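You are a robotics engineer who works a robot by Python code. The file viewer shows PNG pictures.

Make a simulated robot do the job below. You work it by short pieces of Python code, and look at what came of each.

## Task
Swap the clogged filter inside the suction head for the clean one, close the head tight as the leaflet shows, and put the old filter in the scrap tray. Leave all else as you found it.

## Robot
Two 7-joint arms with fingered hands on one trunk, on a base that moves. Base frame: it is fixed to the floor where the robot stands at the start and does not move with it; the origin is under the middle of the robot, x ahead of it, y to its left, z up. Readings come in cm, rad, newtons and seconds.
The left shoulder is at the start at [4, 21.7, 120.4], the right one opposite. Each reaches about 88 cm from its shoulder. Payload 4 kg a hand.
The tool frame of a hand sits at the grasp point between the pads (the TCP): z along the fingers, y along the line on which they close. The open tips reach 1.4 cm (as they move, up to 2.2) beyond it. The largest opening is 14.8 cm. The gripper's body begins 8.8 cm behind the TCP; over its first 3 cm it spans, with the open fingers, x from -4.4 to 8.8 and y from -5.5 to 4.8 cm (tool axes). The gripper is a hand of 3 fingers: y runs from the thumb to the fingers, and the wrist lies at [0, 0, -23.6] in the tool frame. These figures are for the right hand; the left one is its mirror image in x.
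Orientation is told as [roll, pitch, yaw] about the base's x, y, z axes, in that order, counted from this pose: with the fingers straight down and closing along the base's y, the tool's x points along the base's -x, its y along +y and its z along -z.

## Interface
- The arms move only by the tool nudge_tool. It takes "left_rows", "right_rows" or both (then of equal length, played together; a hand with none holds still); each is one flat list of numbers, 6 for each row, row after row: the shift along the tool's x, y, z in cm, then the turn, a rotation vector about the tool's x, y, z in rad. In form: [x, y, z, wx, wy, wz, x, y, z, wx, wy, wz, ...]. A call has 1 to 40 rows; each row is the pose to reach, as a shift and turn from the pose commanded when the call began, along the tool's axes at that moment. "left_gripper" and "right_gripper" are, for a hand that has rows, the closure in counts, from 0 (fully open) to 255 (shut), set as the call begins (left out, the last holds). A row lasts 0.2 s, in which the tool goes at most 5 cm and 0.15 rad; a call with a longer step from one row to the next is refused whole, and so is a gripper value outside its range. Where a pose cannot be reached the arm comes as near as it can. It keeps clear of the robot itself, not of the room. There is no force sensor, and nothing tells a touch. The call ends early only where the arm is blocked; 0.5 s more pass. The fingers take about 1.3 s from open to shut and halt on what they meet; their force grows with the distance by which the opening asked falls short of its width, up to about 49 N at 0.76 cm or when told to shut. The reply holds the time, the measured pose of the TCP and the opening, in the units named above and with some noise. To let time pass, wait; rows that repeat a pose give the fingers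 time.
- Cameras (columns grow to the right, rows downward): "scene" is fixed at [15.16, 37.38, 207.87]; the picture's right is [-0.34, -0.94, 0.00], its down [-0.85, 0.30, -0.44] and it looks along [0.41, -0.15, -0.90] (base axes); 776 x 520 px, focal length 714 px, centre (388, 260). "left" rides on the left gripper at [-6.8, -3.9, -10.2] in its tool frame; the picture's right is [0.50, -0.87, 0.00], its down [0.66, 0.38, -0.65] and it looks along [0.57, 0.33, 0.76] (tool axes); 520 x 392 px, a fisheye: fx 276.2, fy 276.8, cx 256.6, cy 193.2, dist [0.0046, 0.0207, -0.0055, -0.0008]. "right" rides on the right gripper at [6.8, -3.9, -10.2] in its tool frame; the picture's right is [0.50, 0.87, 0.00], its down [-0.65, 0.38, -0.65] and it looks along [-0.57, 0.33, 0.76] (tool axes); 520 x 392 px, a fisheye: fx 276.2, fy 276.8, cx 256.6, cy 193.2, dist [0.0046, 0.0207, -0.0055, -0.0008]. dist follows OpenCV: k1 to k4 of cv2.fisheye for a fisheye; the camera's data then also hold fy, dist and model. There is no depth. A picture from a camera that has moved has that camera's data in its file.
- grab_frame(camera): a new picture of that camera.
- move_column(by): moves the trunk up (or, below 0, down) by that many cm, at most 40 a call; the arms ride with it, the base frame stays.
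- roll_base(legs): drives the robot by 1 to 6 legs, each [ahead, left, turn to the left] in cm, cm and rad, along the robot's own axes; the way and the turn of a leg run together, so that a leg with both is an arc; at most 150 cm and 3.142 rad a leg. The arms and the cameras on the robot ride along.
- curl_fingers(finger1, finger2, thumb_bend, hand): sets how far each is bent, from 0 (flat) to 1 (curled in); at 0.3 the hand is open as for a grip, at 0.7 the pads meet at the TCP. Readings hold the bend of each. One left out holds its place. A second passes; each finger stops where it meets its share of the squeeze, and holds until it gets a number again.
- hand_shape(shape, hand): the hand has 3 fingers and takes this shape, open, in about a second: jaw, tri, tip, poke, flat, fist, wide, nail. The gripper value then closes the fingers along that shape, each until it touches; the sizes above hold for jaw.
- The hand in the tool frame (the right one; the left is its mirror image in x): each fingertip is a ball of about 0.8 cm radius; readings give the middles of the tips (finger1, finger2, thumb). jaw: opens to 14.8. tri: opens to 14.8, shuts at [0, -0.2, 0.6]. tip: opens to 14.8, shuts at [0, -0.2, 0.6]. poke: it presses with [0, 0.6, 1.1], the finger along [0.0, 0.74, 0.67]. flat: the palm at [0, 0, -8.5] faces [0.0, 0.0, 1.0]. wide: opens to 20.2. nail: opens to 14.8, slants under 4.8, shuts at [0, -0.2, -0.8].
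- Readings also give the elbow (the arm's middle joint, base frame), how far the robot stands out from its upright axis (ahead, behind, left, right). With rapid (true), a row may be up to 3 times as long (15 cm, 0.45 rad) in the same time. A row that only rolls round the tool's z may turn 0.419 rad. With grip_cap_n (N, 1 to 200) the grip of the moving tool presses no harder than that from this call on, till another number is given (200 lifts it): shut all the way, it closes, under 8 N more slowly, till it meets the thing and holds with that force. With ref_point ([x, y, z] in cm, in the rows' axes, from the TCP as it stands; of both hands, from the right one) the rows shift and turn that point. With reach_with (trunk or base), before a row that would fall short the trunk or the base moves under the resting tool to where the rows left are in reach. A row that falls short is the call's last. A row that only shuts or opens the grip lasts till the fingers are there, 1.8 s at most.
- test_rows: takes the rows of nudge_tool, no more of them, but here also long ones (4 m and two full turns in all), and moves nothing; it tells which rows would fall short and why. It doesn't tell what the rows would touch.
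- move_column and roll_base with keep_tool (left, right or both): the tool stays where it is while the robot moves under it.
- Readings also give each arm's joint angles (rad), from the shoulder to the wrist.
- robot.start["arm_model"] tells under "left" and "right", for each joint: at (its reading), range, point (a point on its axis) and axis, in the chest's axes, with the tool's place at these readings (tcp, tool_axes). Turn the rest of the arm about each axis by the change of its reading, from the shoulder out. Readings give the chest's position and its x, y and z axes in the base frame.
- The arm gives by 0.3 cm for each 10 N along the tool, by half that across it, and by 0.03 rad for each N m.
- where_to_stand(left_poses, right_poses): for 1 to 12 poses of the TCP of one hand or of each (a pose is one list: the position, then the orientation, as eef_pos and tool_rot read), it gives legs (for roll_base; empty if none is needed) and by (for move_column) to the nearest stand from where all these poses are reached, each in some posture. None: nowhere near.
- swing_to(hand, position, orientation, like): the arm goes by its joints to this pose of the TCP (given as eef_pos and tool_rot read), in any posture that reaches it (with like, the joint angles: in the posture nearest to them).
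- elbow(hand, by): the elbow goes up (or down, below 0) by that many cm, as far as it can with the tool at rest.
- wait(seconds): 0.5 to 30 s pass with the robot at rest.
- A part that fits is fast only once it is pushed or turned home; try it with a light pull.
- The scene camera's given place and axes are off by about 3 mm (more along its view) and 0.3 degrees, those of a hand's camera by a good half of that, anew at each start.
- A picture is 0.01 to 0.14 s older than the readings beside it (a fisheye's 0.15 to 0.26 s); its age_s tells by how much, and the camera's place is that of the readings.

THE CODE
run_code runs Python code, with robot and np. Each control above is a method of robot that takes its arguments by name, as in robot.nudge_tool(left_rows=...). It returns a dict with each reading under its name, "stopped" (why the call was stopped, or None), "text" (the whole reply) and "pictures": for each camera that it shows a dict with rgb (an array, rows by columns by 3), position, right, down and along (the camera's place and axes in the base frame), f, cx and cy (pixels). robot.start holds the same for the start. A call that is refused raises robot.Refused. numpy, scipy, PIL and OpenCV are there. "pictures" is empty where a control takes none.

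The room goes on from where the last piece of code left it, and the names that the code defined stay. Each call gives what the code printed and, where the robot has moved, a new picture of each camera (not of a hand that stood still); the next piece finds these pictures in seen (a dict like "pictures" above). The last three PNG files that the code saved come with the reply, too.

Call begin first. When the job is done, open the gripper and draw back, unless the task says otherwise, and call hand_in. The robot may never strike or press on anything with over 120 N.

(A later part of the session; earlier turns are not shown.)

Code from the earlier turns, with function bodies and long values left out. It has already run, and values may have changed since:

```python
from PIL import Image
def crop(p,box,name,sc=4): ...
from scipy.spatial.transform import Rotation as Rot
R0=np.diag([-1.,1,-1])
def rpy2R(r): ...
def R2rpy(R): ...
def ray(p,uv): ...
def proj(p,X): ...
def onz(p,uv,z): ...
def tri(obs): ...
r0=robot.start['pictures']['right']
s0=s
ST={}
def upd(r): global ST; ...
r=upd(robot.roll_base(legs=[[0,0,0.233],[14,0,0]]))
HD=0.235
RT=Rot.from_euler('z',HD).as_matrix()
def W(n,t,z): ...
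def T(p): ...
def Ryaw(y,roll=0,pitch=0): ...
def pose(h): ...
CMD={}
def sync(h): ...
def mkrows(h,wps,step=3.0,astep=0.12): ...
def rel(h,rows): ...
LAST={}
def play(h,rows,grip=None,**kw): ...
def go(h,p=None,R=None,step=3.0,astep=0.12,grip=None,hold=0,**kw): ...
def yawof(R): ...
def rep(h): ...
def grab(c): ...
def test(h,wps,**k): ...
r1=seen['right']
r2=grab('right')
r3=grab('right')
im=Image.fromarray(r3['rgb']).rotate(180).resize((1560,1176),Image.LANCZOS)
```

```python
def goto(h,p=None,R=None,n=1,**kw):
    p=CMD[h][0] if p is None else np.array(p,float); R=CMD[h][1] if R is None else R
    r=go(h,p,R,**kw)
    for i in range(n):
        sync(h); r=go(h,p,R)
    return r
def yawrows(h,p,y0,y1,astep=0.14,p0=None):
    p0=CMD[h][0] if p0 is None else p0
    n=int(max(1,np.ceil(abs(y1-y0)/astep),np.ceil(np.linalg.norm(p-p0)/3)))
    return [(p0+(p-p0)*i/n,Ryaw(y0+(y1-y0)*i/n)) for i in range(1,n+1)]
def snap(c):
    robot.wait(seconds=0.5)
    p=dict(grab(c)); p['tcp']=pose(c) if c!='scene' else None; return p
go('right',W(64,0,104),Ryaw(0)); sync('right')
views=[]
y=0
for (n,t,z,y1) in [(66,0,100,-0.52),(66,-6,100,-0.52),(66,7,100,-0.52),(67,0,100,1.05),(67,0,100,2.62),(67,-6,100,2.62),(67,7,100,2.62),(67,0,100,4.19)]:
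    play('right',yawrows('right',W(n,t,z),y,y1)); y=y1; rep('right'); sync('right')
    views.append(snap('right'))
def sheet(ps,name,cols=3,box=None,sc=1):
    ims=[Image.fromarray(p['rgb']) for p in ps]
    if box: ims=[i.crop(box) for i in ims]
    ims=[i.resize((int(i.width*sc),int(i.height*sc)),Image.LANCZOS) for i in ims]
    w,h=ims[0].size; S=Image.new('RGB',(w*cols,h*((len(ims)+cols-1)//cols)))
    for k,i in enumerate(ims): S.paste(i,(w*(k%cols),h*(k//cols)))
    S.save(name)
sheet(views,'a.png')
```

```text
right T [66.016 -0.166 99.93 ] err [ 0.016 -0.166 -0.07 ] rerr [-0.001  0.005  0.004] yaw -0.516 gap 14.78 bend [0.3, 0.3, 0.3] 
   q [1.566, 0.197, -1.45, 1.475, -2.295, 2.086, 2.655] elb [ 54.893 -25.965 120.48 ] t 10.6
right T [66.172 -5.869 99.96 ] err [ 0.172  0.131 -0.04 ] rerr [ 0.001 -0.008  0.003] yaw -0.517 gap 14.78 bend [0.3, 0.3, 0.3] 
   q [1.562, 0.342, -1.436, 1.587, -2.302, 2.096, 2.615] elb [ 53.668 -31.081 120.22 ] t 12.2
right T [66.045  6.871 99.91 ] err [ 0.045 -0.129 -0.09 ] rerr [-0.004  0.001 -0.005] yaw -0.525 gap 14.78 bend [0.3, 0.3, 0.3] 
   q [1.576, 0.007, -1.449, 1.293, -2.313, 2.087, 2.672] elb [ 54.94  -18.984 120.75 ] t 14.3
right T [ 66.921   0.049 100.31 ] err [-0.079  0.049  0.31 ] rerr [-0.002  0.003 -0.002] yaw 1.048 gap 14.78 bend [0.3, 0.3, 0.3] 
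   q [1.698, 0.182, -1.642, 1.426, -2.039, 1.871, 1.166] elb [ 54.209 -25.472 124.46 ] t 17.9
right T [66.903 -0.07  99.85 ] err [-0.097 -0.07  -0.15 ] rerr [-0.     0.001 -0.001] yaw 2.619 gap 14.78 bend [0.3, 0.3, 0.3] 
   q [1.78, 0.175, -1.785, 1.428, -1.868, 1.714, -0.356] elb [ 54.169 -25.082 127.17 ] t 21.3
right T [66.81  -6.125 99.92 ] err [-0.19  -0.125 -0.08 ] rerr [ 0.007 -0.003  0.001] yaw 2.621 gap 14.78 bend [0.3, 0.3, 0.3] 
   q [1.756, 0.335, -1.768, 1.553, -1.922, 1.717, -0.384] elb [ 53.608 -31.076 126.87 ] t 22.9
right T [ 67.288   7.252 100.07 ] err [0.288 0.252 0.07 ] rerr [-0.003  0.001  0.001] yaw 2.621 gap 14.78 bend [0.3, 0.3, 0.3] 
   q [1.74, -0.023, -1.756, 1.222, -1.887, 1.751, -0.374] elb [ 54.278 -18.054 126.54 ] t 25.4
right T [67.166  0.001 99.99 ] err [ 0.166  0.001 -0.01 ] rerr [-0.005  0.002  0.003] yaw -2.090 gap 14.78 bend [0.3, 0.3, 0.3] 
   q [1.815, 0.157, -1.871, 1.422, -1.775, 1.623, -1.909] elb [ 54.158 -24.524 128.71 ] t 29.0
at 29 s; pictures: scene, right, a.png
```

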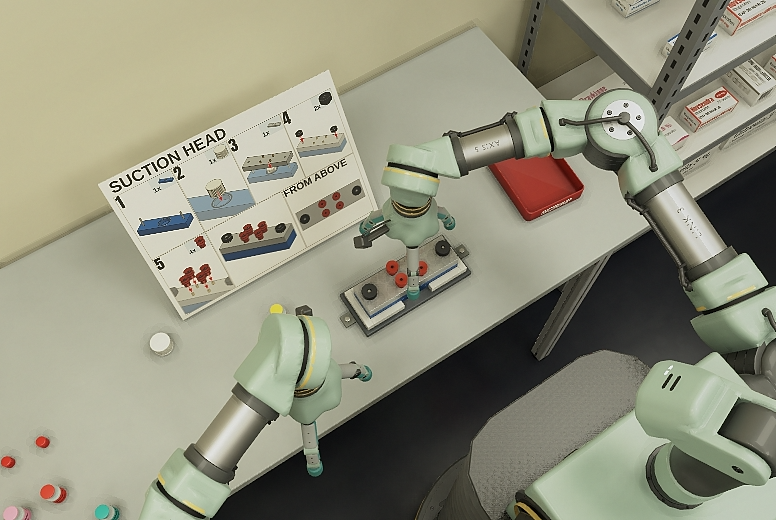

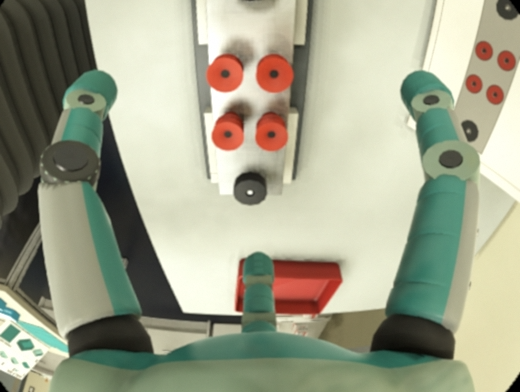

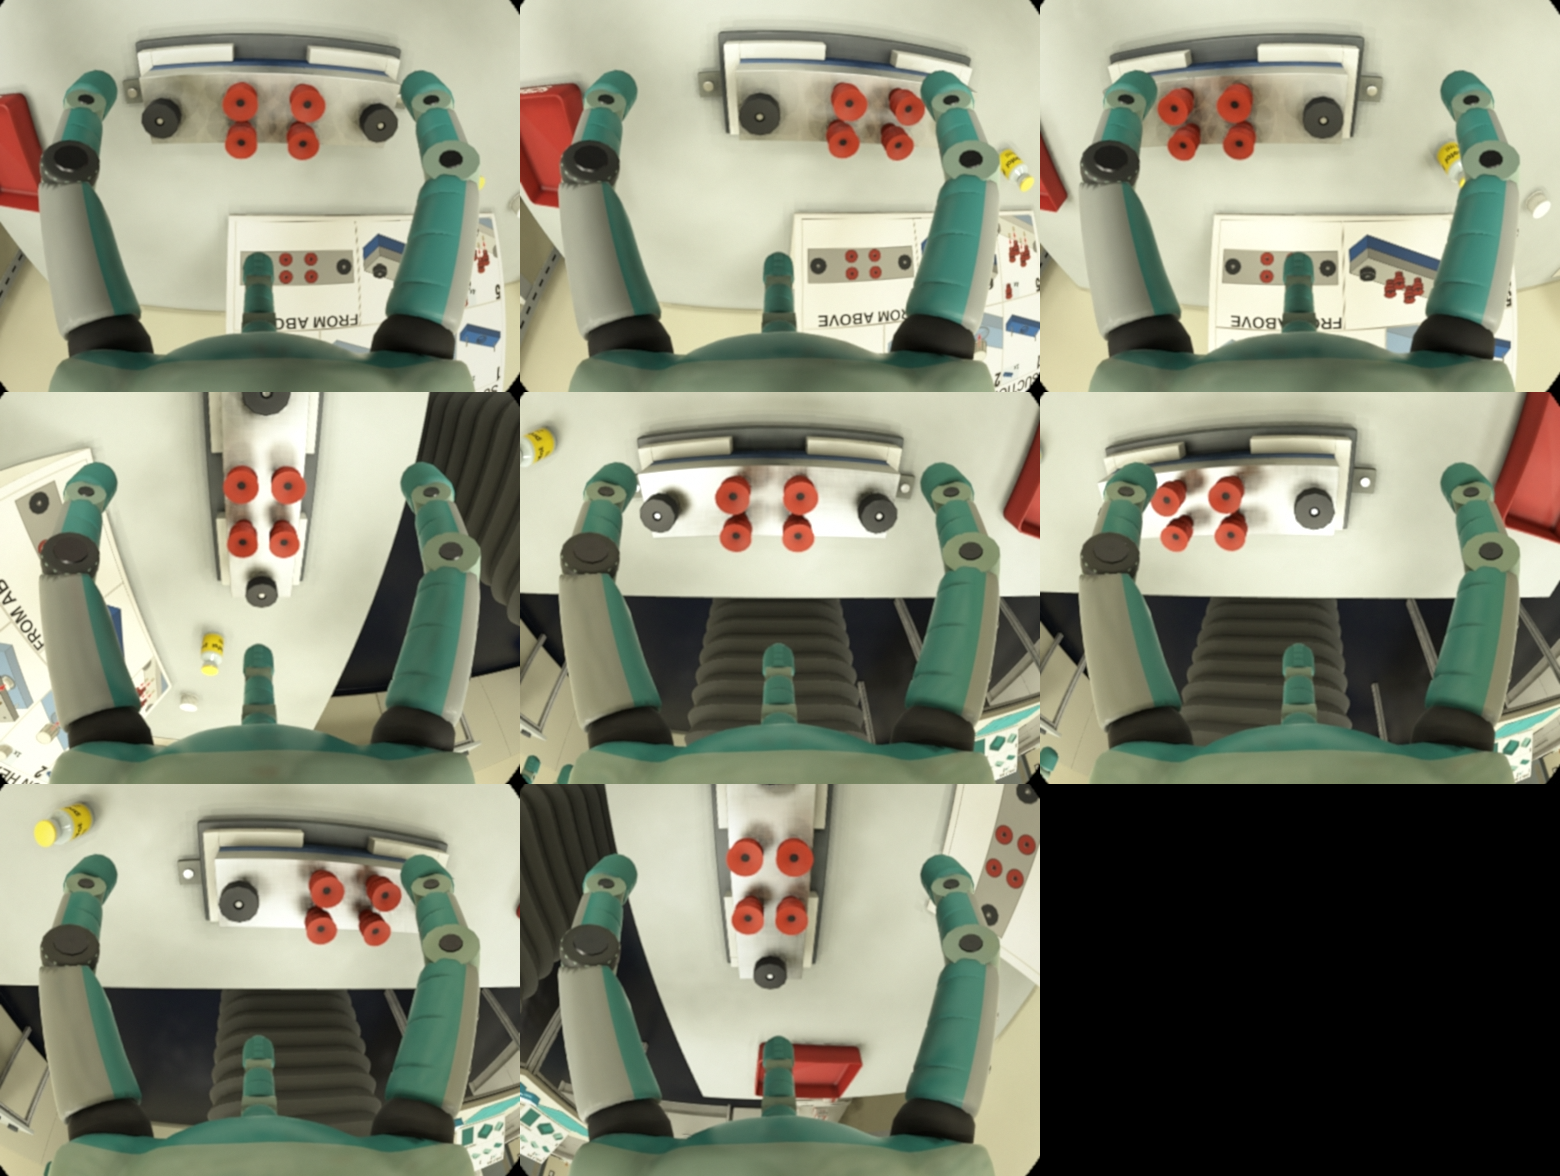

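```python
from scipy.optimize import least_squares
from scipy import ndimage as ndi
def blob(p,uv,dark=True,rad=6,ch=0):
    g=ndi.gaussian_filter(p['rgb'][...,ch].astype(float),1.0)
    if dark: g=-g
    u,v=int(round(uv[0])),int(round(uv[1]))
    if u<rad+5 or v<rad+5 or u>g.shape[1]-rad-6 or v>g.shape[0]-rad-6: return None
    lap=ndi.gaussian_filter(g,1.0)-ndi.gaussian_filter(g,3.5)
    w=lap[v-rad:v+rad+1,u-rad:u+rad+1]; iy,ix=np.unravel_index(w.argmax(),w.shape)
    u+=ix-rad; v+=iy-rad
    w=lap[v-4:v+5,u-4:u+5]; m=np.clip(w-0.4*w.max(),0,None)
    yy,xx=np.mgrid[-4:5,-4:5]
    return np.array([u+(m*xx).sum()/m.sum(),v+(m*yy).sum()/m.sum()]),w.max()
init={'c1':tri([(views[0],(240,103)),(views[4],(277,142))])[0],'c2':tri([(views[0],(307,104)),(views[4],(216,144))])[0],
'c3':tri([(views[0],(241,142)),(views[4],(281,104))])[0],'c4':tri([(views[0],(303,144)),(views[4],(213,104))])[0],
'sR':tri([(views[0],(160,121)),(views[4],(358,124))])[0],'sL':tri([(views[0],(379,124)),(views[4],(139,124))])[0]}
for k in init: print(k,T(init[k]))
obs=[]
for i,p in enumerate(views):
    for k,X in init.items():
        uv=proj(p,X)
        if not(118<uv[0]<398): continue
        b=blob(p,uv,dark=k[0]=='c')
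        if b and b[1]>8: obs.append((i,k,b[0]))
print(len(obs))
def corr(p,c):
    p2=dict(p); M=np.stack([p['right'],p['down'],p['along']],1)
    p2['position']=np.array(p['position'])+M@c[:3]
    M2=M@Rot.from_rotvec(c[3:6]).as_matrix()
    p2['right'],p2['down'],p2['along']=M2.T
    return p2
keys=list(init)
def res(x):
    c=x[:6]; P=dict(zip(keys,x[6:].reshape(-1,3))); vs=[corr(v,c) for v in views]
    return np.concatenate([proj(vs[i],P[k])-uv for i,k,uv in obs]+[c[:3]/0.2*0.5,c[3:]/0.003*0.5])
sol=least_squares(res,np.concatenate([np.zeros(6)]+[init[k] for k in keys]),loss='soft_l1')
CAL={'right':sol.x[:6]}; print(sol.x[:6]); PT=dict(zip(keys,sol.x[6:].reshape(-1,3)))
for k in keys: print(k,T(PT[k]))
rr=res(sol.x)[:-6].reshape(-1,2); print(rr.std(0))
for o,e in zip(obs,rr): print(o[0],o[1],e,end='; ')
crop(views[1],(170,20,370,170),'a.png',6)
crop(views[5],(170,20,370,170),'b.png',6)
```

```text
c1 [65.227 -1.452 93.316]
c2 [65.139  2.861 93.451]
c3 [68.14  -1.518 93.411]
c4 [68.176  2.851 93.469]
sR [66.629 -7.305 92.793]
sL [66.607  8.64  92.699]
42
[-0.092  0.171  0.188 -0.001 -0.002  0.002]
c1 [65.139 -1.445 93.972]
c2 [65.182  2.753 93.953]
c3 [68.036 -1.474 93.971]
c4 [68.08   2.721 93.946]
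sR [66.545 -7.155 93.317]
sL [66.715  8.444 93.252]
[0.829 0.773]
0 c1 [-0.607 -0.491]; 0 c2 [-0.68 -0.63]; 0 c3 [-0.633 -0.396]; 0 c4 [-0.625 -0.51 ]; 0 sR [-0.597 -0.173]; 0 sL [-0.735 -0.518]; 1 c1 [ 1.156 -0.622]; 1 c2 [ 0.727 -0.748]; 1 c3 [ 1.258 -0.701]; 1 c4 [ 0.762 -0.844]; 1 sR [ 1.538 -0.477]; 2 c1 [0.658 0.497]; 2 c2 [0.663 0.486]; 2 c3 [0.586 0.416]; 2 c4 [0.624 0.388]; 2 sL [0.278 0.326]; 3 c1 [-1.352 -1.398]; 3 c2 [-1.245 -0.808]; 3 c3 [-1.777 -1.385]; 3 c4 [-1.553 -0.931]; 3 sL [-1.569 -0.179]; 4 c1 [0.221 1.109]; 4 c2 [0.216 1.07 ]; 4 c3 [0.197 1.082]; 4 c4 [0.215 0.976]; 4 sR [0.154 0.928]; 4 sL [0.057 0.225]; 5 c1 [-0.238 -0.261]; 5 c2 [-0.457 -0.403]; 5 c3 [-0.334 -0.553]; 5 c4 [-0.563 -0.666]; 5 sR [ 0.155 -0.719]; 6 c1 [-0.415  1.322]; 6 c2 [-0.419  1.23 ]; 6 c3 [-0.474  1.461]; 6 c4 [-0.446  1.389]; 6 sL [-0.409  0.68 ]; 7 c1 [1.103 0.106]; 7 c2 [1.143 0.354]; 7 c3 [0.744 0.175]; 7 c4 [0.818 0.434]; 7 sR [1.118 0.117];
at 29 s; pictures: a.png, b.png
```

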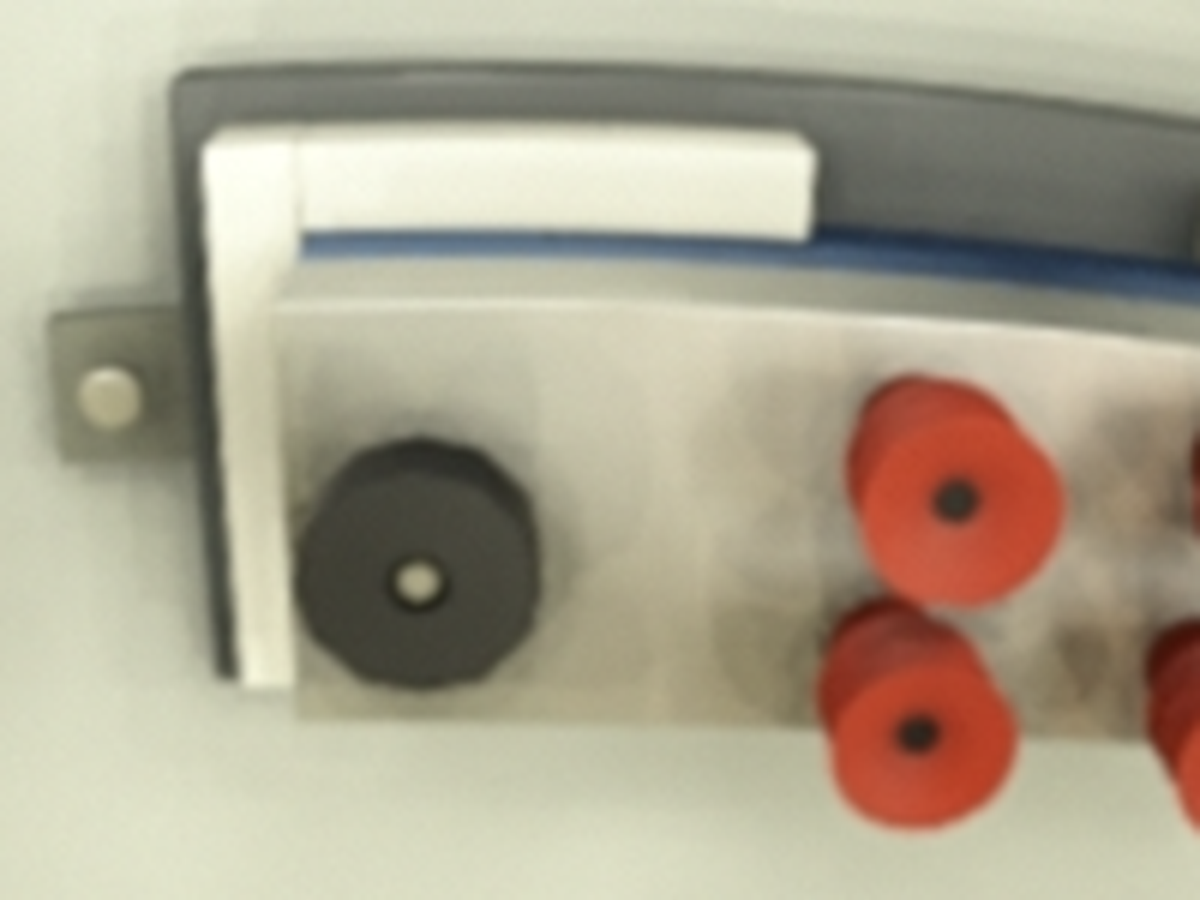

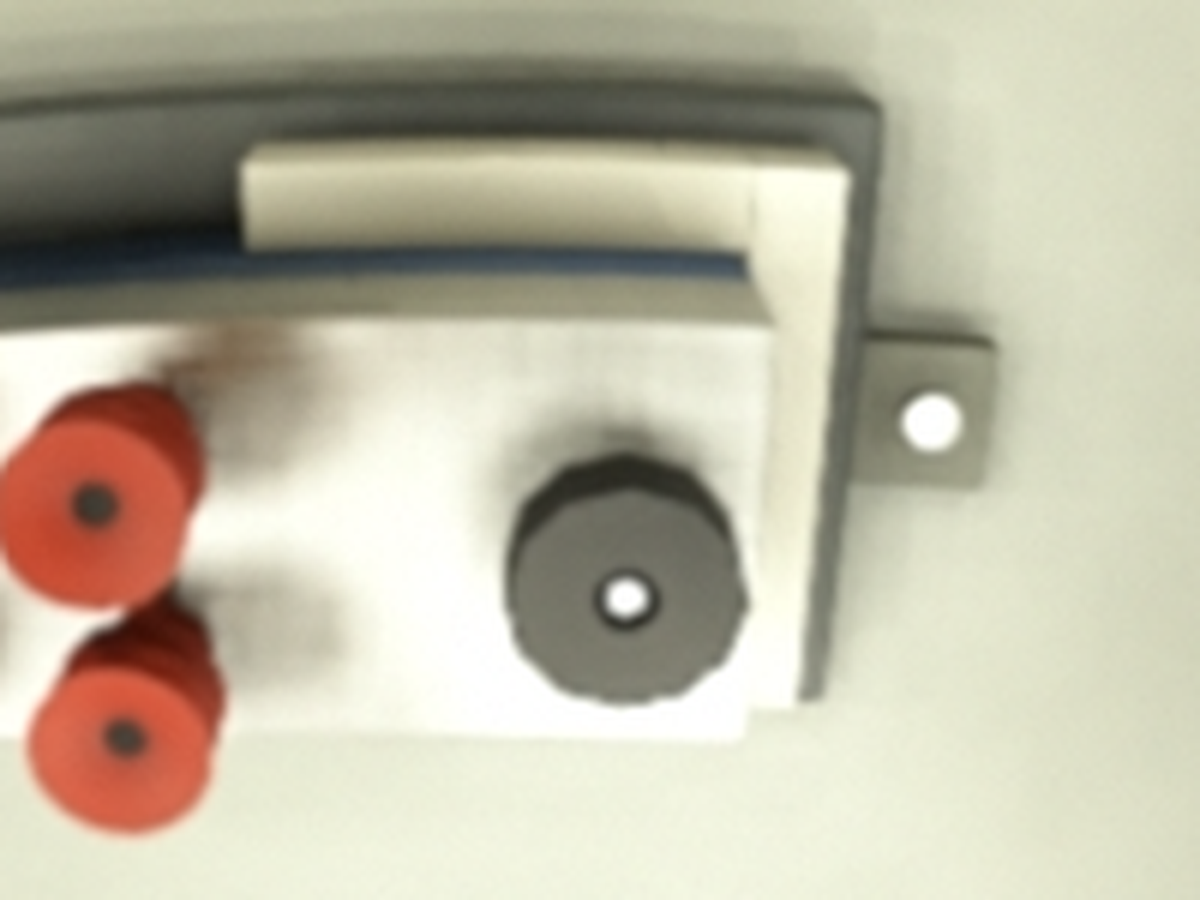

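```python
def C(p,h='right'): return corr(p,CAL[h])
def px(xy,box,sc): return np.array([xy[0]/sc+box[0]-.5,xy[1]/sc+box[1]-.5])
B=(170,20); v1,v5=C(views[1]),C(views[5])
for n,a,b in [('nearR top',(275,303),(743,738)),('farR top',(297,718),(772,325)),('screw',(109,398),(931,421)),('tab',(50,320),(985,486)),('stud',(418,581),(626,597)),('cradle far',(242,686),(850,175)),('cradle near',(203,152),(800,705))]:
    X,e=tri([(v1,px(a,B,6)),(v5,px(b,B,6))]); print(n,T(X),e)
for z in (93.2,):
  for a in [(297,580),(540,580),(418,688),(418,470)]: print(T(onz(v1,px(a,B,6),z)))
  for a in [(507,600),(749,600),(626,706),(626,488)]: print(T(onz(v5,px(a,B,6),z)))
def onn(p,uv,n):
    o,d=ray(p,uv); o,d=T(o),T(d); return o+d*(n-o[0])/d[0]
print(onn(v1,px((418,436),B,6),65.2),onn(v5,px((626,453),B,6),67.95))
print(onn(v1,px((303,258),B,6),63.8),onn(v1,px((303,232),B,6),63.8),onn(v5,px((748,279),B,6),69.3))
```

```text
nearR top [63.757 -8.851 91.71 ] [array([ 0.6, -0. ]), array([0.5, 0.1])]
farR top [69.233 -8.89  91.73 ] [array([ 1.3, -0.1]), array([1.4, 0.1])]
screw [ 66.464 -12.102  86.799] [array([ 1.2, -0.1]), array([1.1, 0.2])]
tab [ 65.311 -13.087  86.368] [array([ 0., -0.]), array([ 0., -0.])]
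stud [66.532 -7.196 93.393] [array([ 0.9, -0. ]), array([0.9, 0. ])]
cradle far [ 70.457 -10.198  88.625] [array([ 0.7, -0.1]), array([0.8, 0.1])]
cradle near [ 62.519 -10.135  88.566] [array([ 0.5, -0. ]), array([0.4, 0.1])]
[66.59  -8.633 93.2  ]
[66.616 -5.905 93.2  ]
[68.006 -7.312 93.2  ]
[65.28  -7.232 93.2  ]
[66.399 -5.819 93.2  ]
[66.432 -8.533 93.2  ]
[65.038 -7.191 93.2  ]
[67.762 -7.11  93.2  ]
[65.2   -7.277 92.342] [67.95  -7.135 92.607]
[63.8   -8.842 89.461] [63.8   -9.016 87.999] [69.3   -8.735 89.874]
at 29 s; pictures: none, as the robot has not moved
```

```python
play('right',yawrows('right',W(60,-8,106),4.19,0.0)); sync('right')
r=upd(robot.roll_base(legs=[[5.5,8,0]])); print(r['text']); sync('left'); sync('right')
for g in (150,180,200):
    go('right',grip=g,hold=2); print(g,ST['right_finger_gap'],ST['right_fingertips'],ST['right_bend'])
go('right',grip=185,hold=2); print(ST['right_finger_gap'],ST['right_fingertips'],ST['right_bend'])
rep('left');rep('right')
print(test('left',[(W(80.8,43.5,100),Ryaw(0)),(W(80.8,43.5,88),Ryaw(0))]))
```

```text
time_s: 38.2
left_eef_pos: [45.8, 47.49, 109.23]
left_tool_rot: [-0.001, 0.003, 0.238]
left_finger_gap: 14.79
left_shape: jaw
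left_bend: [0.3, 0.3, 0.3]
left_fingertips: [[-7.14, 4.12, 0.5], [7.11, 4.06, 0.58], [0.02, -8.22, 0.56]]
left_joint angles: [1.881, 1.066, -1.497, 2.248, -1.99, 2.162, -1.107]
left_elbow: [27.75, 68.53, 126.85]
right_eef_pos: [63.48, 14.91, 105.93]
right_tool_rot: [0.004, -0.004, 0.235]
right_finger_gap: 14.78
right_shape: jaw
right_bend: [0.3, 0.3, 0.3]
right_fingertips: [[7.13, 4.15, 0.57], [-7.13, 4.08, 0.58], [0.0, -8.18, 0.54]]
right_joint angles: [1.669, 0.449, -1.415, 1.857, -2.182, 2.149, 2.253]
right_elbow: [62.69, -12.76, 124.67]
trunk travel left (down, up): [-38.1, 12.5]
robot x, y, heading: [17.35, 12.33, 0.234]
stands out: [53.7, 27.6, 58.7, 41.1]
chest position: [17.81, 12.39, 120.98]
chest axes: [[0.9719, 0.2352, -0.0038], [-0.2352, 0.9719, -0.0004], [0.0036, 0.0012, 1.0]]
150 6.12 [[3.31, 1.88, 0.62], [-3.31, 1.92, 0.54], [0.0, -3.94, 0.58]] [0.54, 0.54, 0.53]
180 4.36 [[2.62, 1.5, 0.57], [-2.58, 1.46, 0.61], [0.01, -2.9, 0.59]] [0.58, 0.58, 0.58]
200 3.24 [[1.95, 1.12, 0.66], [-1.91, 1.1, 0.63], [-0.08, -2.38, 0.63]] [0.62, 0.62, 0.61]
4.11 [[2.42, 1.42, 0.66], [-2.36, 1.41, 0.67], [0.03, -2.78, 0.6]] [0.59, 0.59, 0.59]
left T [ 55.668  35.596 109.14 ] err [ 0.07   0.076 -0.09 ] rerr [0. 0. 0.] yaw 0.003 gap 14.79 bend [0.3, 0.3, 0.3] 
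   q [1.881, 1.066, -1.497, 2.25, -1.99, 2.162, -1.107] elb [ 42.944  60.185 126.85 ] t 43.9
right T [ 65.327  -0.124 105.77 ] err [ 0.12   0.156 -0.16 ] rerr [-0.002 -0.    -0.   ] yaw 0.000 gap 4.11 bend [0.59, 0.59, 0.59] 
   q [1.669, 0.449, -1.415, 1.859, -2.182, 2.149, 2.255] elb [ 57.996 -27.006 124.67 ] t 43.9
every row is in reach
left fingertips at the last pose, as now bent (base frame): [[74.3, 66.7, 87.6], [60.5, 63.4, 87.6], [70.3, 53.1, 87.6]]
at 44 s; pictures: scene, right, left
```

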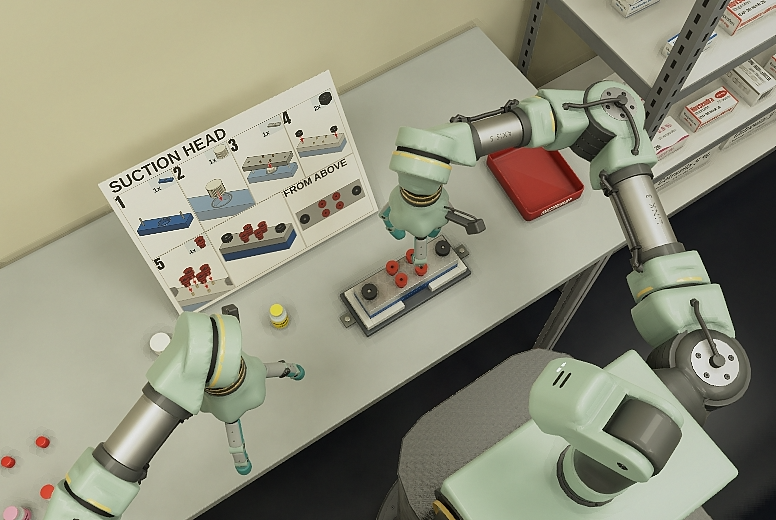

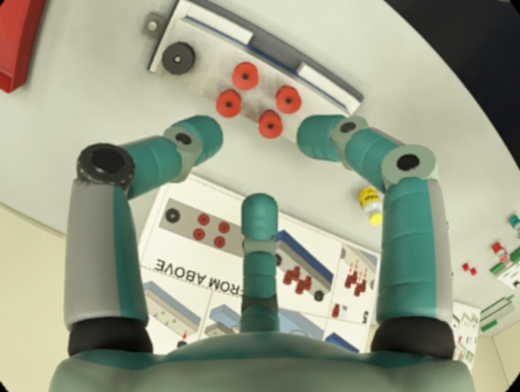

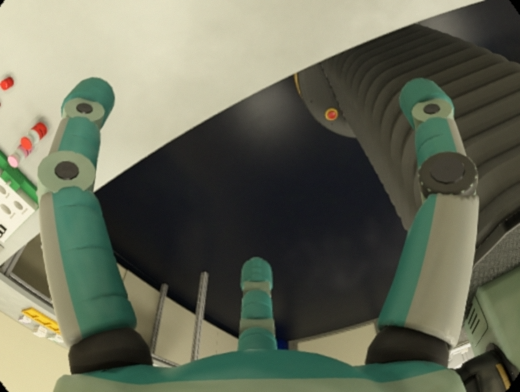

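```python
p=C(seen['right']); tp,tR=pose('right')
def toolplane(p,uv,x,tp,tR):
    o,d=ray(p,uv); o=tR.T@(o-tp); d=tR.T@d; return o+d*(x-o[0])/d[0]
for n,uv,x in [('knuckle',(102,160),0.9),('dist joint',(183,139),0.8),('tip',(205,133),0),('base',(105,335),0)]:
    print(n,toolplane(p,uv,x,tp,tR))
# left camera: tool frame mount
def camR(h):
    s=-1 if h=='left' else 1
    return np.array([s*6.8,-3.9,-10.2]),np.array([-s*0.567,0.327,0.756])
# observer pose: left hand tilted so that camera looks at the head from front-left at low angle
def lookpose(h,campos,target,up=(0,0,1)):
    # picture's 'down' is world up (the picture is upside-down when the hand points down)
    a=np.array(target)-np.array(campos); a/=np.linalg.norm(a)
    dn=np.array(up,float); dn=dn-a*(dn@a); dn/=np.linalg.norm(dn); rt=np.cross(dn,a)
    cp,al=camR(h); s=-1 if h=='left' else 1
    rr=np.array([0.5,0.866*s,0]); dd=np.cross(al,rr)
    Mt=np.stack([rr,dd,al],1); Mw=np.stack([rt,dn,a],1)
    R=Rot.from_matrix(Mw@np.linalg.inv(Mt)).as_matrix()
    return np.array(campos)-R@cp,R
for cp,tg in [((46,20,101),(66.6,5,101)),((48,18,103),(66.6,5,98))]:
    P,R=lookpose('left',W(*cp),W(*tg)); print(T(P),RT.T@R,[T(P+R@np.array(f)) for f in ST['left_fingertips']],T(P+R@np.array([0,0,-23.6])))
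```

```text
knuckle [ 0.9   -5.629 -4.35 ]
dist joint [ 0.8   -3.639 -1.456]
tip [ 0.    -2.792  1.048]
base [ 0.    -3.836 -8.606]
[ 56.394  12.457 100.25 ] [[ 0.753 -0.245  0.611]
 [ 0.07  -0.893 -0.445]
 [ 0.655  0.378 -0.655]] [array([50.315,  8.054, 96.805]), array([ 61.103,   9.075, 106.06 ]), array([58.768, 19.547, 96.789])] [ 41.972  22.962 115.697]
[58.159 10.925 99.504] [[ 0.856 -0.168  0.49 ]
 [ 0.012 -0.939 -0.342]
 [ 0.517  0.299 -0.802]] [array([51.604,  6.798, 96.64 ]), array([ 63.846,   6.996, 103.931]), array([59.828, 18.456, 96.61 ])] [ 46.604  19.005 118.429]
at 44 s; pictures: none, as the robot has not moved
```

```python
goto('right',W(66.55,-7.15,102),Ryaw(-0.52)); rep('right')
P,R=lookpose('left',W(47,24,98),W(66.6,4,95)); print(T(P),[T(P+R@np.array(f)) for f in ST['left_fingertips']],T(P+R@np.array([0,0,-23.6])))
print(Rot.from_matrix(CMD['left'][1].T@R).as_rotvec())
print(test('left',[(P+[0,0,8],R),(P,R)]))
```

```text
right T [ 66.569  -7.219 102.01 ] err [ 0.019 -0.069  0.01 ] rerr [-0.001  0.002 -0.002] yaw -0.522 gap 4.11 bend [0.59, 0.59, 0.59] 
   q [1.552, 0.62, -1.386, 1.894, -2.286, 2.164, 2.618] elb [ 55.24  -32.506 121.07 ] t 46.6
[55.896 14.951 95.886] [array([48.926, 11.867, 92.709]), array([ 60.392,  10.419, 101.046]), array([59.161, 21.806, 92.685])] [ 44.633  26.449 113.146]
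[ 0.845  0.653 -2.68 ]
left hand would fall short: row 8, 9, 10, 11, 12 (row 8: joint 4 at its end (1 is at the shoulder); short by 1.1 cm and 0.14 rad; the last pose is in reach with the trunk moved by 10.0 cm; with reach_with the robot looks for a place from which the rows are in reach)
left fingertips at the last pose, as now bent (base frame): [[44.8, 22.9, 92.8], [56.2, 24.1, 101.2], [52.4, 34.9, 92.8]]
at 47 s; pictures: scene, right
```

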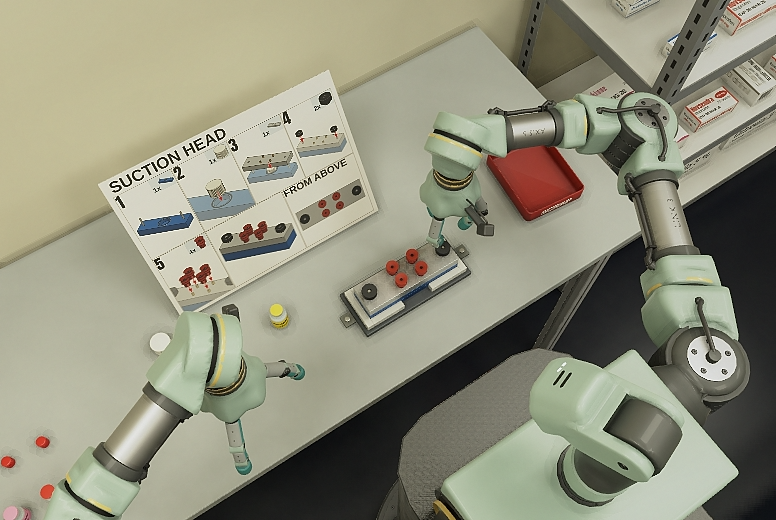

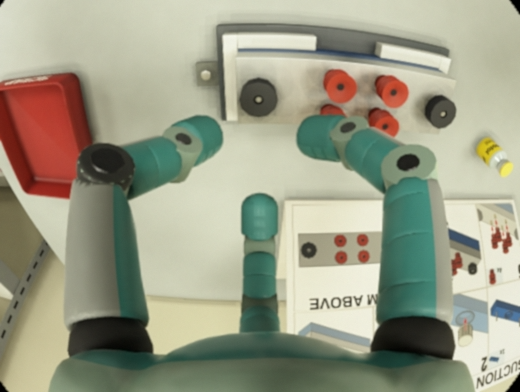

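```python
print('vial',T(onz(s0,(279,322),86)))
P,R=lookpose('left',W(56,36,98),W(66.6,5,95)); print(T(P),[T(P+R@np.array(f)) for f in ST['left_fingertips']],T(P+R@np.array([0,0,-23.6])))
print(Rot.from_matrix(CMD['left'][1].T@R).as_rotvec())
print(test('left',[(W(58,32,108),Ryaw(2.4)),(P+[0,0,8],R),(P,R)]))
```

```text
vial [73.448 23.907 86.   ]
[60.135 23.97  96.082] [array([52.532, 24.146, 92.864]), array([ 62.211,  18.018, 101.339]), array([66.052, 28.7  , 92.841])] [ 54.845  39.45  113.092]
[ 0.623  0.754 -2.272]
every row is in reach
left fingertips at the last pose, as now bent (base frame): [[45.4, 35.6, 93.0], [56.2, 31.9, 101.5], [57.4, 43.2, 93.0]]
at 47 s; pictures: scene
```

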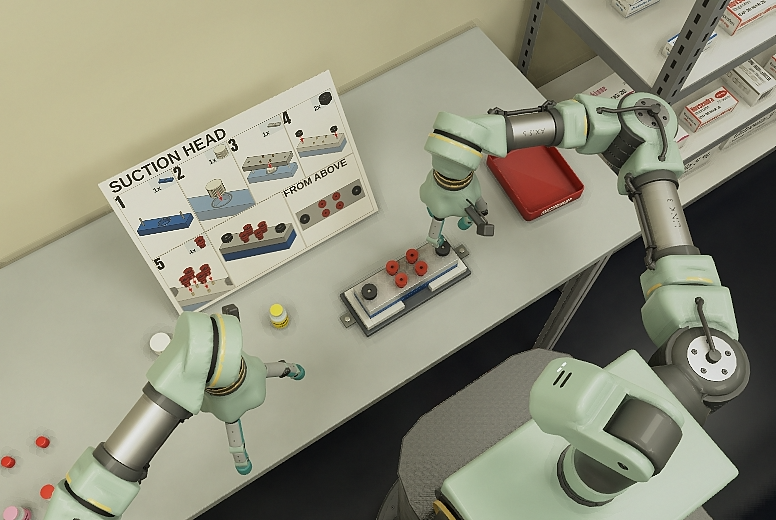

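```python
play('left',mkrows('left',[(W(58,32,108),Ryaw(2.4)),(P+[0,0,8],R),(P,R)])); rep('left'); sync('left')
l1=snap('left')
def showl(p,X,name,w=70,h=45,sc=8,rot=True):
    uv=proj(p,X); u,v=int(uv[0]),int(uv[1]); box=(u-w,v-h,u+w,v+h)
    im=Image.fromarray(p['rgb']).crop(box).resize((2*w*sc,2*h*sc),Image.BICUBIC)
    if rot: im=im.rotate(180)
    im.save(name); return box
print(showl(l1,W(66.6,3,92),'a.png'))
```

```text
left T [60.055 23.77  96.31 ] err [-0.08  -0.2    0.228] rerr [ 0.002 -0.003 -0.002] yaw 2.571 gap 14.79 bend [0.3, 0.3, 0.3] 
   q [0.579, 1.004, -0.581, 2.293, -2.098, 1.403, 1.426] elb [ 37.112  59.319 104.98 ] t 54.0
(182, 124, 322, 214)
at 55 s; pictures: scene, left, a.png
```

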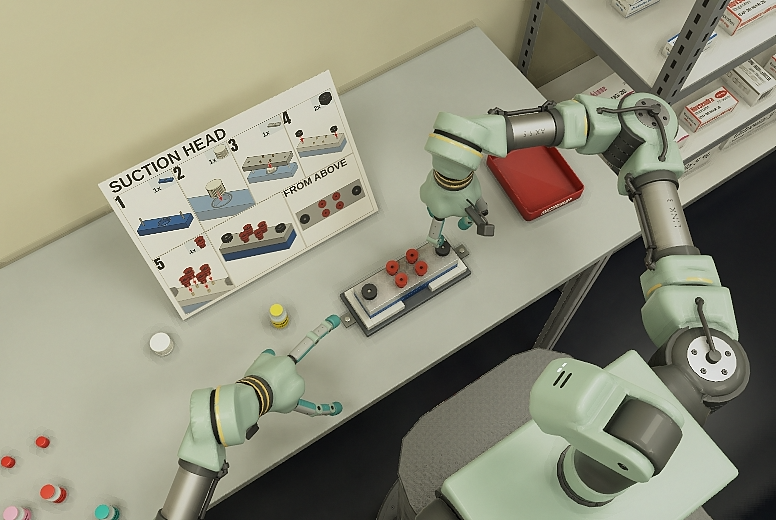

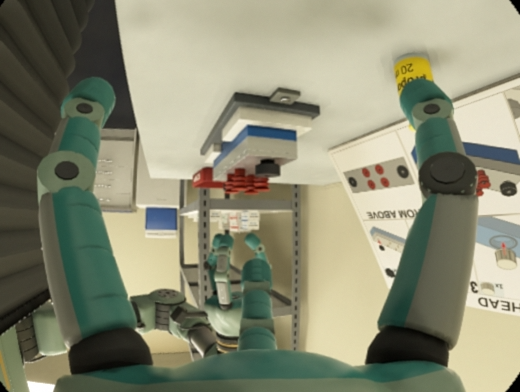

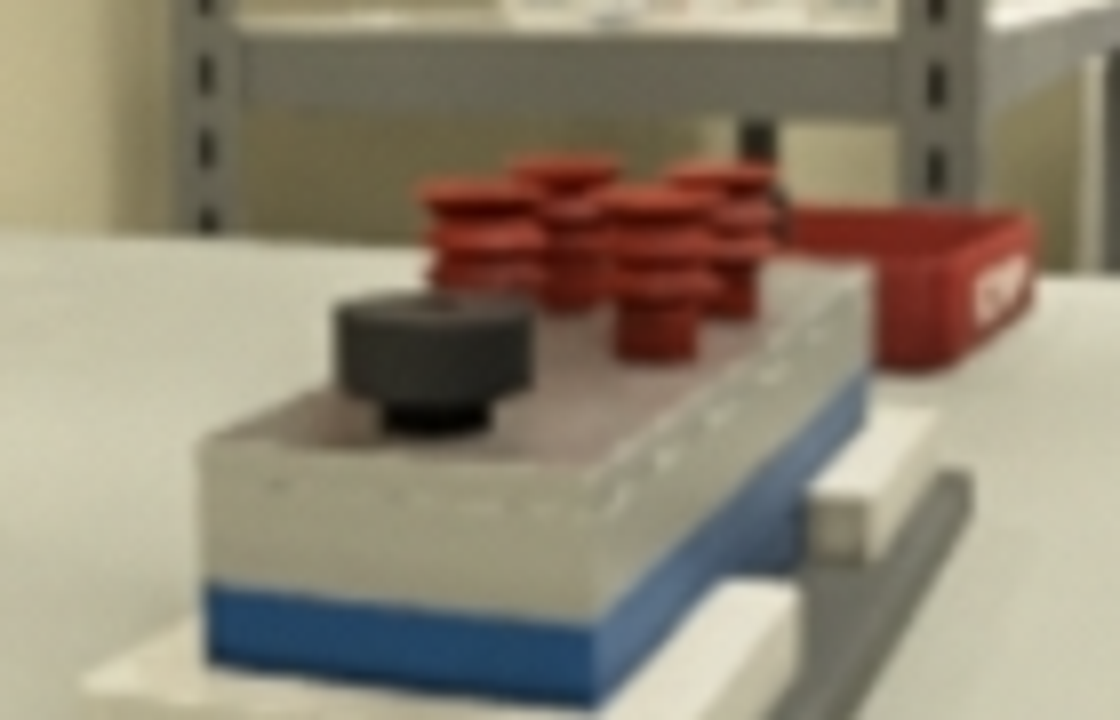

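```python
OBS=(P+W(-1.2,4,0.5),R)
go('left',*OBS); sync('left')
def chk(p,pts=None):
    p=C(p); out=[]
    for k,X in (pts or PT).items():
        uv=proj(p,X)
        if 100<uv[0]<420 and 0<uv[1]<300:
            b=blob(p,uv,dark=k[0]=='c')
            if b and b[1]>8: print(k,'px',b[0],'dT',T(onz(p,b[0],X[2])-X),'%.0f'%b[1])
chk(snap('right'))
sL=PT['sL'].copy(); sR=PT['sR'].copy()
goto('right',[sL[0],sL[1],102],Ryaw(-0.52)); chk(snap('right'))
goto('right',[sL[0],sL[1],96.5],Ryaw(-0.52),grip=188); rep('right'); a=snap('right'); chk(a)
crop(a,(160,60,360,210),'a.png',5)
```

```text
c1 px [339.877  86.728] dT [-0.085  0.048  0.   ] 66
c2 px [393.091  92.395] dT [-0.079  0.06   0.   ] 65
c3 px [338.948 117.196] dT [-0.606  0.346  0.   ] 27
c4 px [384.651 126.468] dT [-0.102  0.071  0.   ] 57
sR px [257.726  99.185] dT [-0.1    0.048  0.   ] 55
c1 px [122.591  89.301] dT [-0.15   0.042  0.   ] 69
c2 px [176.342  84.403] dT [-0.147  0.029  0.   ] 75
c3 px [130.465 123.887] dT [-0.165  0.044  0.   ] 63
c4 px [180.667 121.725] dT [-0.106 -0.025  0.   ] 34
sL px [258.373  98.221] dT [-0.162  0.024  0.   ] 62
right T [66.746  8.338 96.54 ] err [ 0.031 -0.106  0.04 ] rerr [-0.002  0.    -0.002] yaw -0.522 gap 3.97 bend [0.6, 0.6, 0.59] 
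   q [1.452, 0.22, -1.426, 1.682, -2.395, 2.101, 2.826] elb [ 60.058 -18.821 116.98 ] t 61.0
c2 px [152.439 120.424] dT [ 0.021 -0.02   0.   ] 56
c3 px [ 94.591 173.129] dT [ 0.524 -0.752  0.   ] 14
sL px [260.188 136.499] dT [ 0.017 -0.002  0.   ] 55
at 61 s; pictures: scene, right, left, a.png
```

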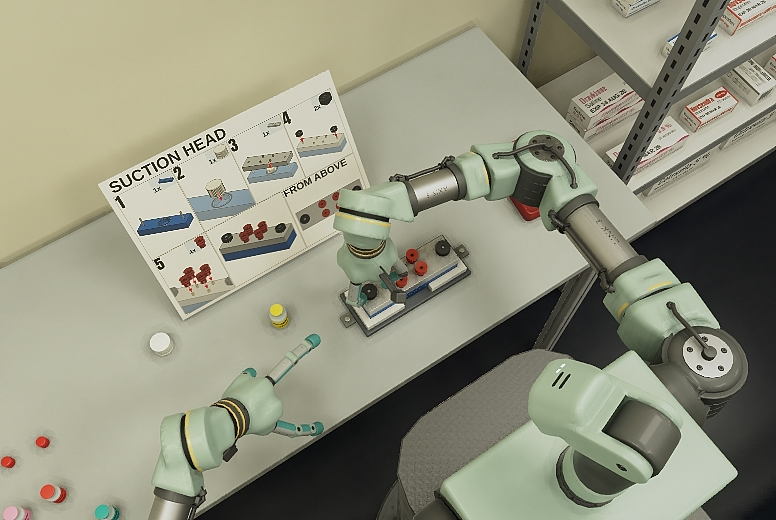

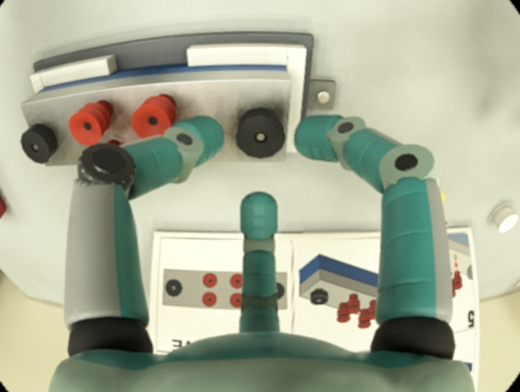

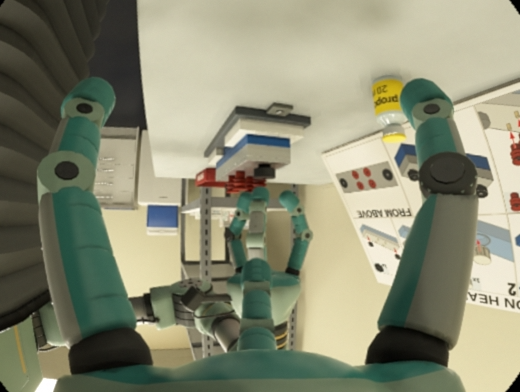

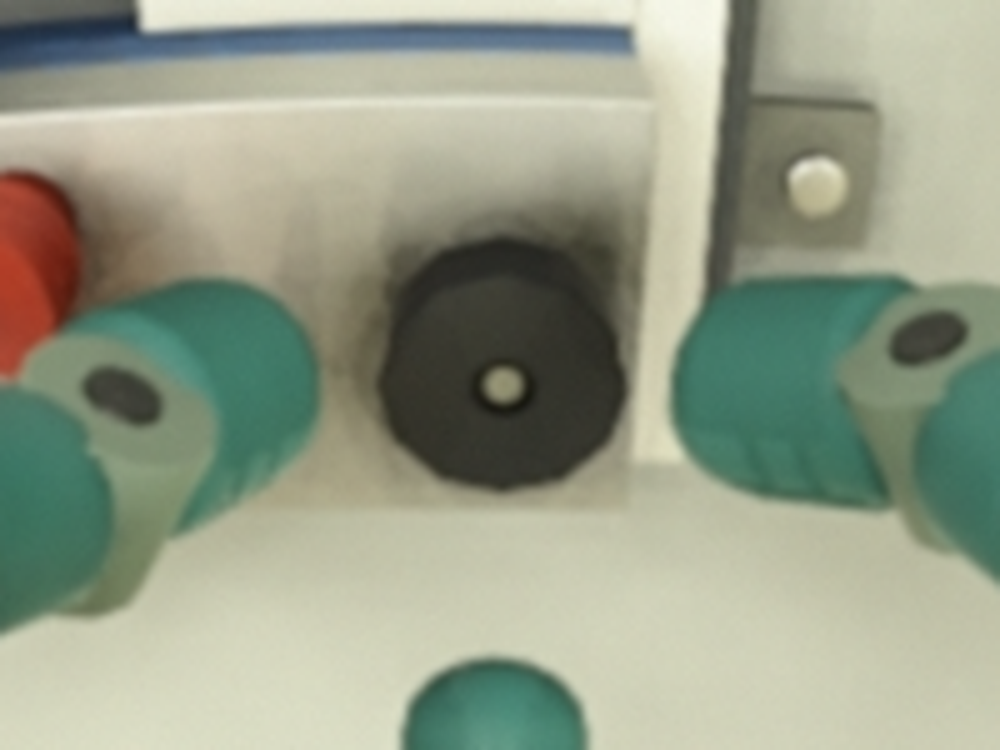

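```python
goto('right',[sL[0],sL[1],95.5],Ryaw(-0.26),grip=192)
goto('right',[sL[0],sL[1],93.45],step=0.8); rep('right')
a=snap('right'); l=snap('left')
go('right',grip=255,hold=2); rep('right'); print(ST['right_fingertips'])
b=snap('right'); l2=snap('left')
sheet([a,b],'a.png',2,(180,90,340,240),4)
showl(l2,W(66.6,8,93),'b.png',w=50,h=35,sc=10)
```

```text
right T [66.721  8.447 93.41 ] err [ 0.005  0.002 -0.04 ] rerr [ 0.001  0.002 -0.001] yaw -0.261 gap 3.59 bend [0.6, 0.6, 0.61] 
   q [1.421, 0.227, -1.484, 1.681, -2.377, 2.005, 2.613] elb [ 60.001 -18.715 115.65 ] t 64.8
right T [66.6    8.332 93.33 ] err [-0.115 -0.113 -0.12 ] rerr [ 0.001  0.002 -0.001] yaw -0.261 gap 2.32 bend [0.65, 0.65, 0.64] 
   q [1.419, 0.227, -1.485, 1.681, -2.379, 2.004, 2.615] elb [ 59.969 -19.067 115.63 ] t 67.2
[[1.78, 0.63, 0.55], [-1.53, 0.98, 0.43], [0.04, -1.65, 0.38]]
at 68 s; pictures: scene, right, a.png, b.png
```

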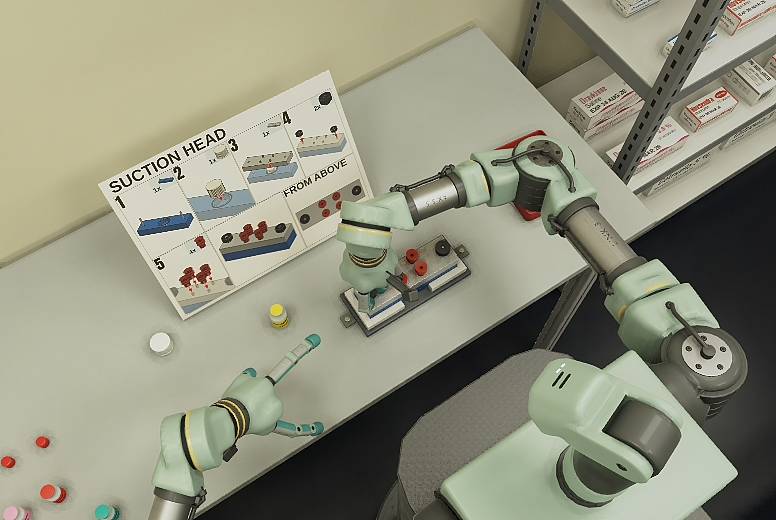

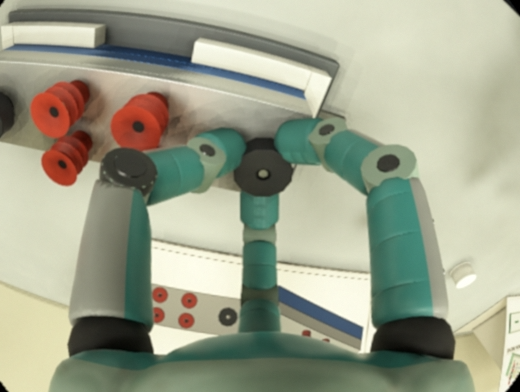

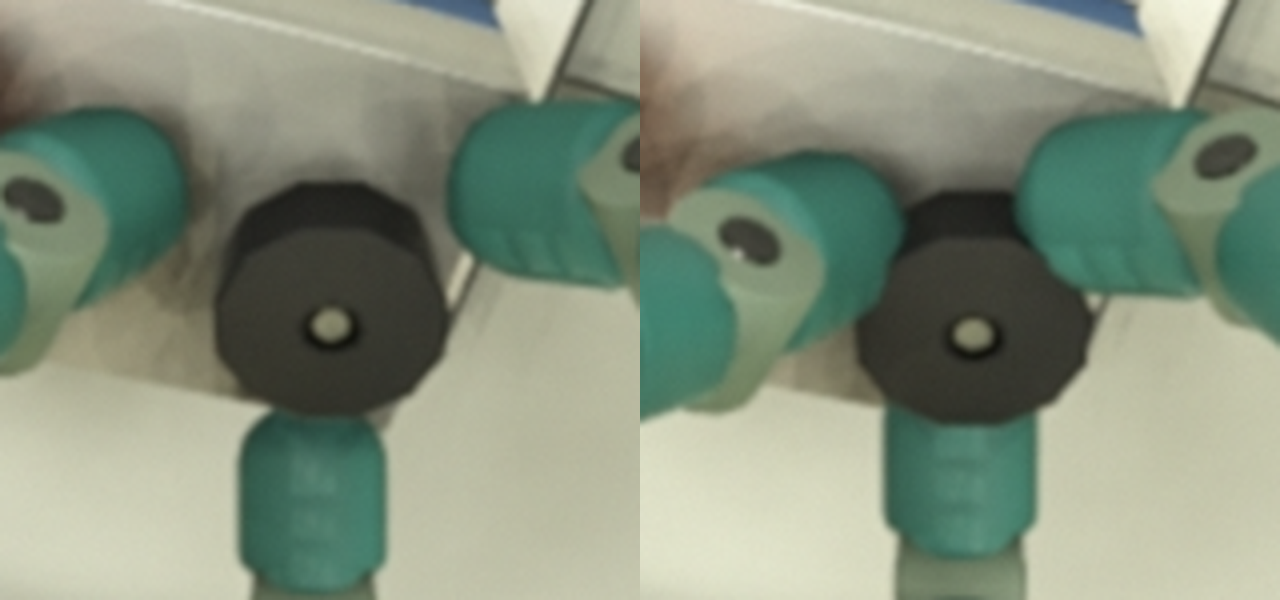

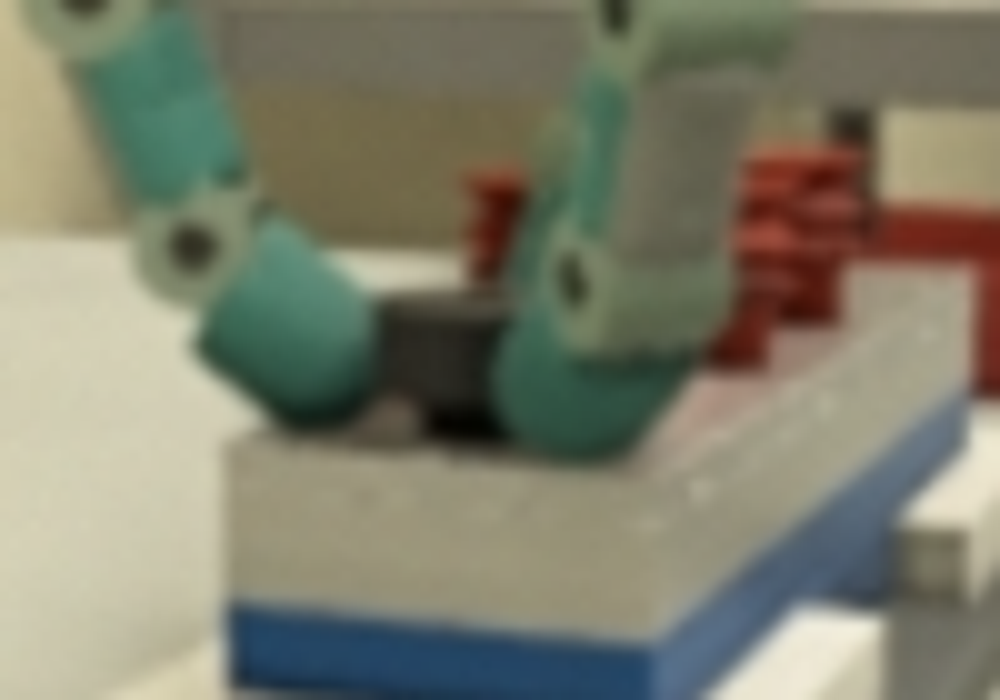

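```python
def short(h='right'):
    p,R=pose(h); print('T',T(p),'err',T(p-CMD[h][0]),'yaw %.3f'%yawof(R),'yerr %.3f'%Rot.from_matrix(R@CMD[h][1].T).as_rotvec()[2],'gap',ST[h+'_finger_gap'],ST[h+'_fingertips'],'q7',ST[h+'_joint angles'][6])
def turn(h,y0,y1,dz=0,astep=0.14,**kw):
    n=int(np.ceil(abs(y1-y0)/2.7)); p0=CMD[h][0].copy()
    for i in range(n):
        a=y0+(y1-y0)*i/n; b=y0+(y1-y0)*(i+1)/n
        r=play(h,yawrows(h,p0+np.array([0,0,dz*(i+1)/n]),a,b,astep),**kw)
    return r
pics=[]
y=-0.26
for d in (0.2,0.2,0.6,1.0):
    turn('right',y,y+d,dz=0.02*d,astep=0.1); y+=d; short(); pics.append(snap('right'))
sheet(pics,'a.png',2,(180,90,340,240),4)
l2=snap('left'); showl(l2,W(66.6,8,93),'b.png',w=50,h=35,sc=10)
```

```text
T [66.284  8.212 93.33 ] err [-0.431 -0.232 -0.124] yaw -0.051 yerr 0.009 gap 2.45 [[0.31, 1.61, 0.09], [-2.64, -0.11, 0.52], [-0.05, -1.24, 0.21]] q7 2.435
OFF 1.280660388233829 0.02118958155921074 time_s: 71.1
left_eef_pos: [50.83, 41.49, 96.57]
left_tool_rot: [0.459, 0.644, 2.816]
left_finger_gap: 14.79
left_shape: jaw
left_bend: [0.3, 0.3, 0.3]
left_fingertips: [[-7.14, 4.12, 0.5], [7.11, 4.06, 0.58], [0.02, -8.22, 0.56]]
left_joint angles: [0.464, 1.14, -0.476, 2.29, -1.941, 1.321, 1.326]
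left_elbow: [17.91, 68.29, 107.33]
right_eef_pos: [63.81, 24.66, 93.39]
right_tool_rot: [-0.007, -0.02, 0.375]
right_finger_gap: 0.96
right_shape: jaw
right_bend: [0.78, 0.81, 0.77]
right_fingertips: [[0.6, -1.88, -0.78], [2.1, 1.23, -1.07], [0.0, 0.27, -0.47]]
right_joint angles: [1.471, 0.218, -1.
Traceback (most recent call last):
  File "code17", line 13, in <module>
    turn('right',y,y+d,dz=0.02*d,astep=0.1); y+=d; short(); pics.append(snap('right'))
    ~~~~^^^^^^^^^^^^^^^^^^^^^^^^^^^^^^^^^^^
  File "code17", line 8, in turn
    r=play(h,yawrows(h,p0+np.array([0,0,dz*(i+1)/n]),a,b,astep),**kw)
  File "code5", line 36, in play
    print('OFF',e,ea,r['text'][:600]); sync(h); raise RuntimeError('fell short')
                                                ^^^^^^^^^^^^^^^^^^^^^^^^^^^^^^^^
RuntimeError: fell short
at 71 s; pictures: scene, right, left
```

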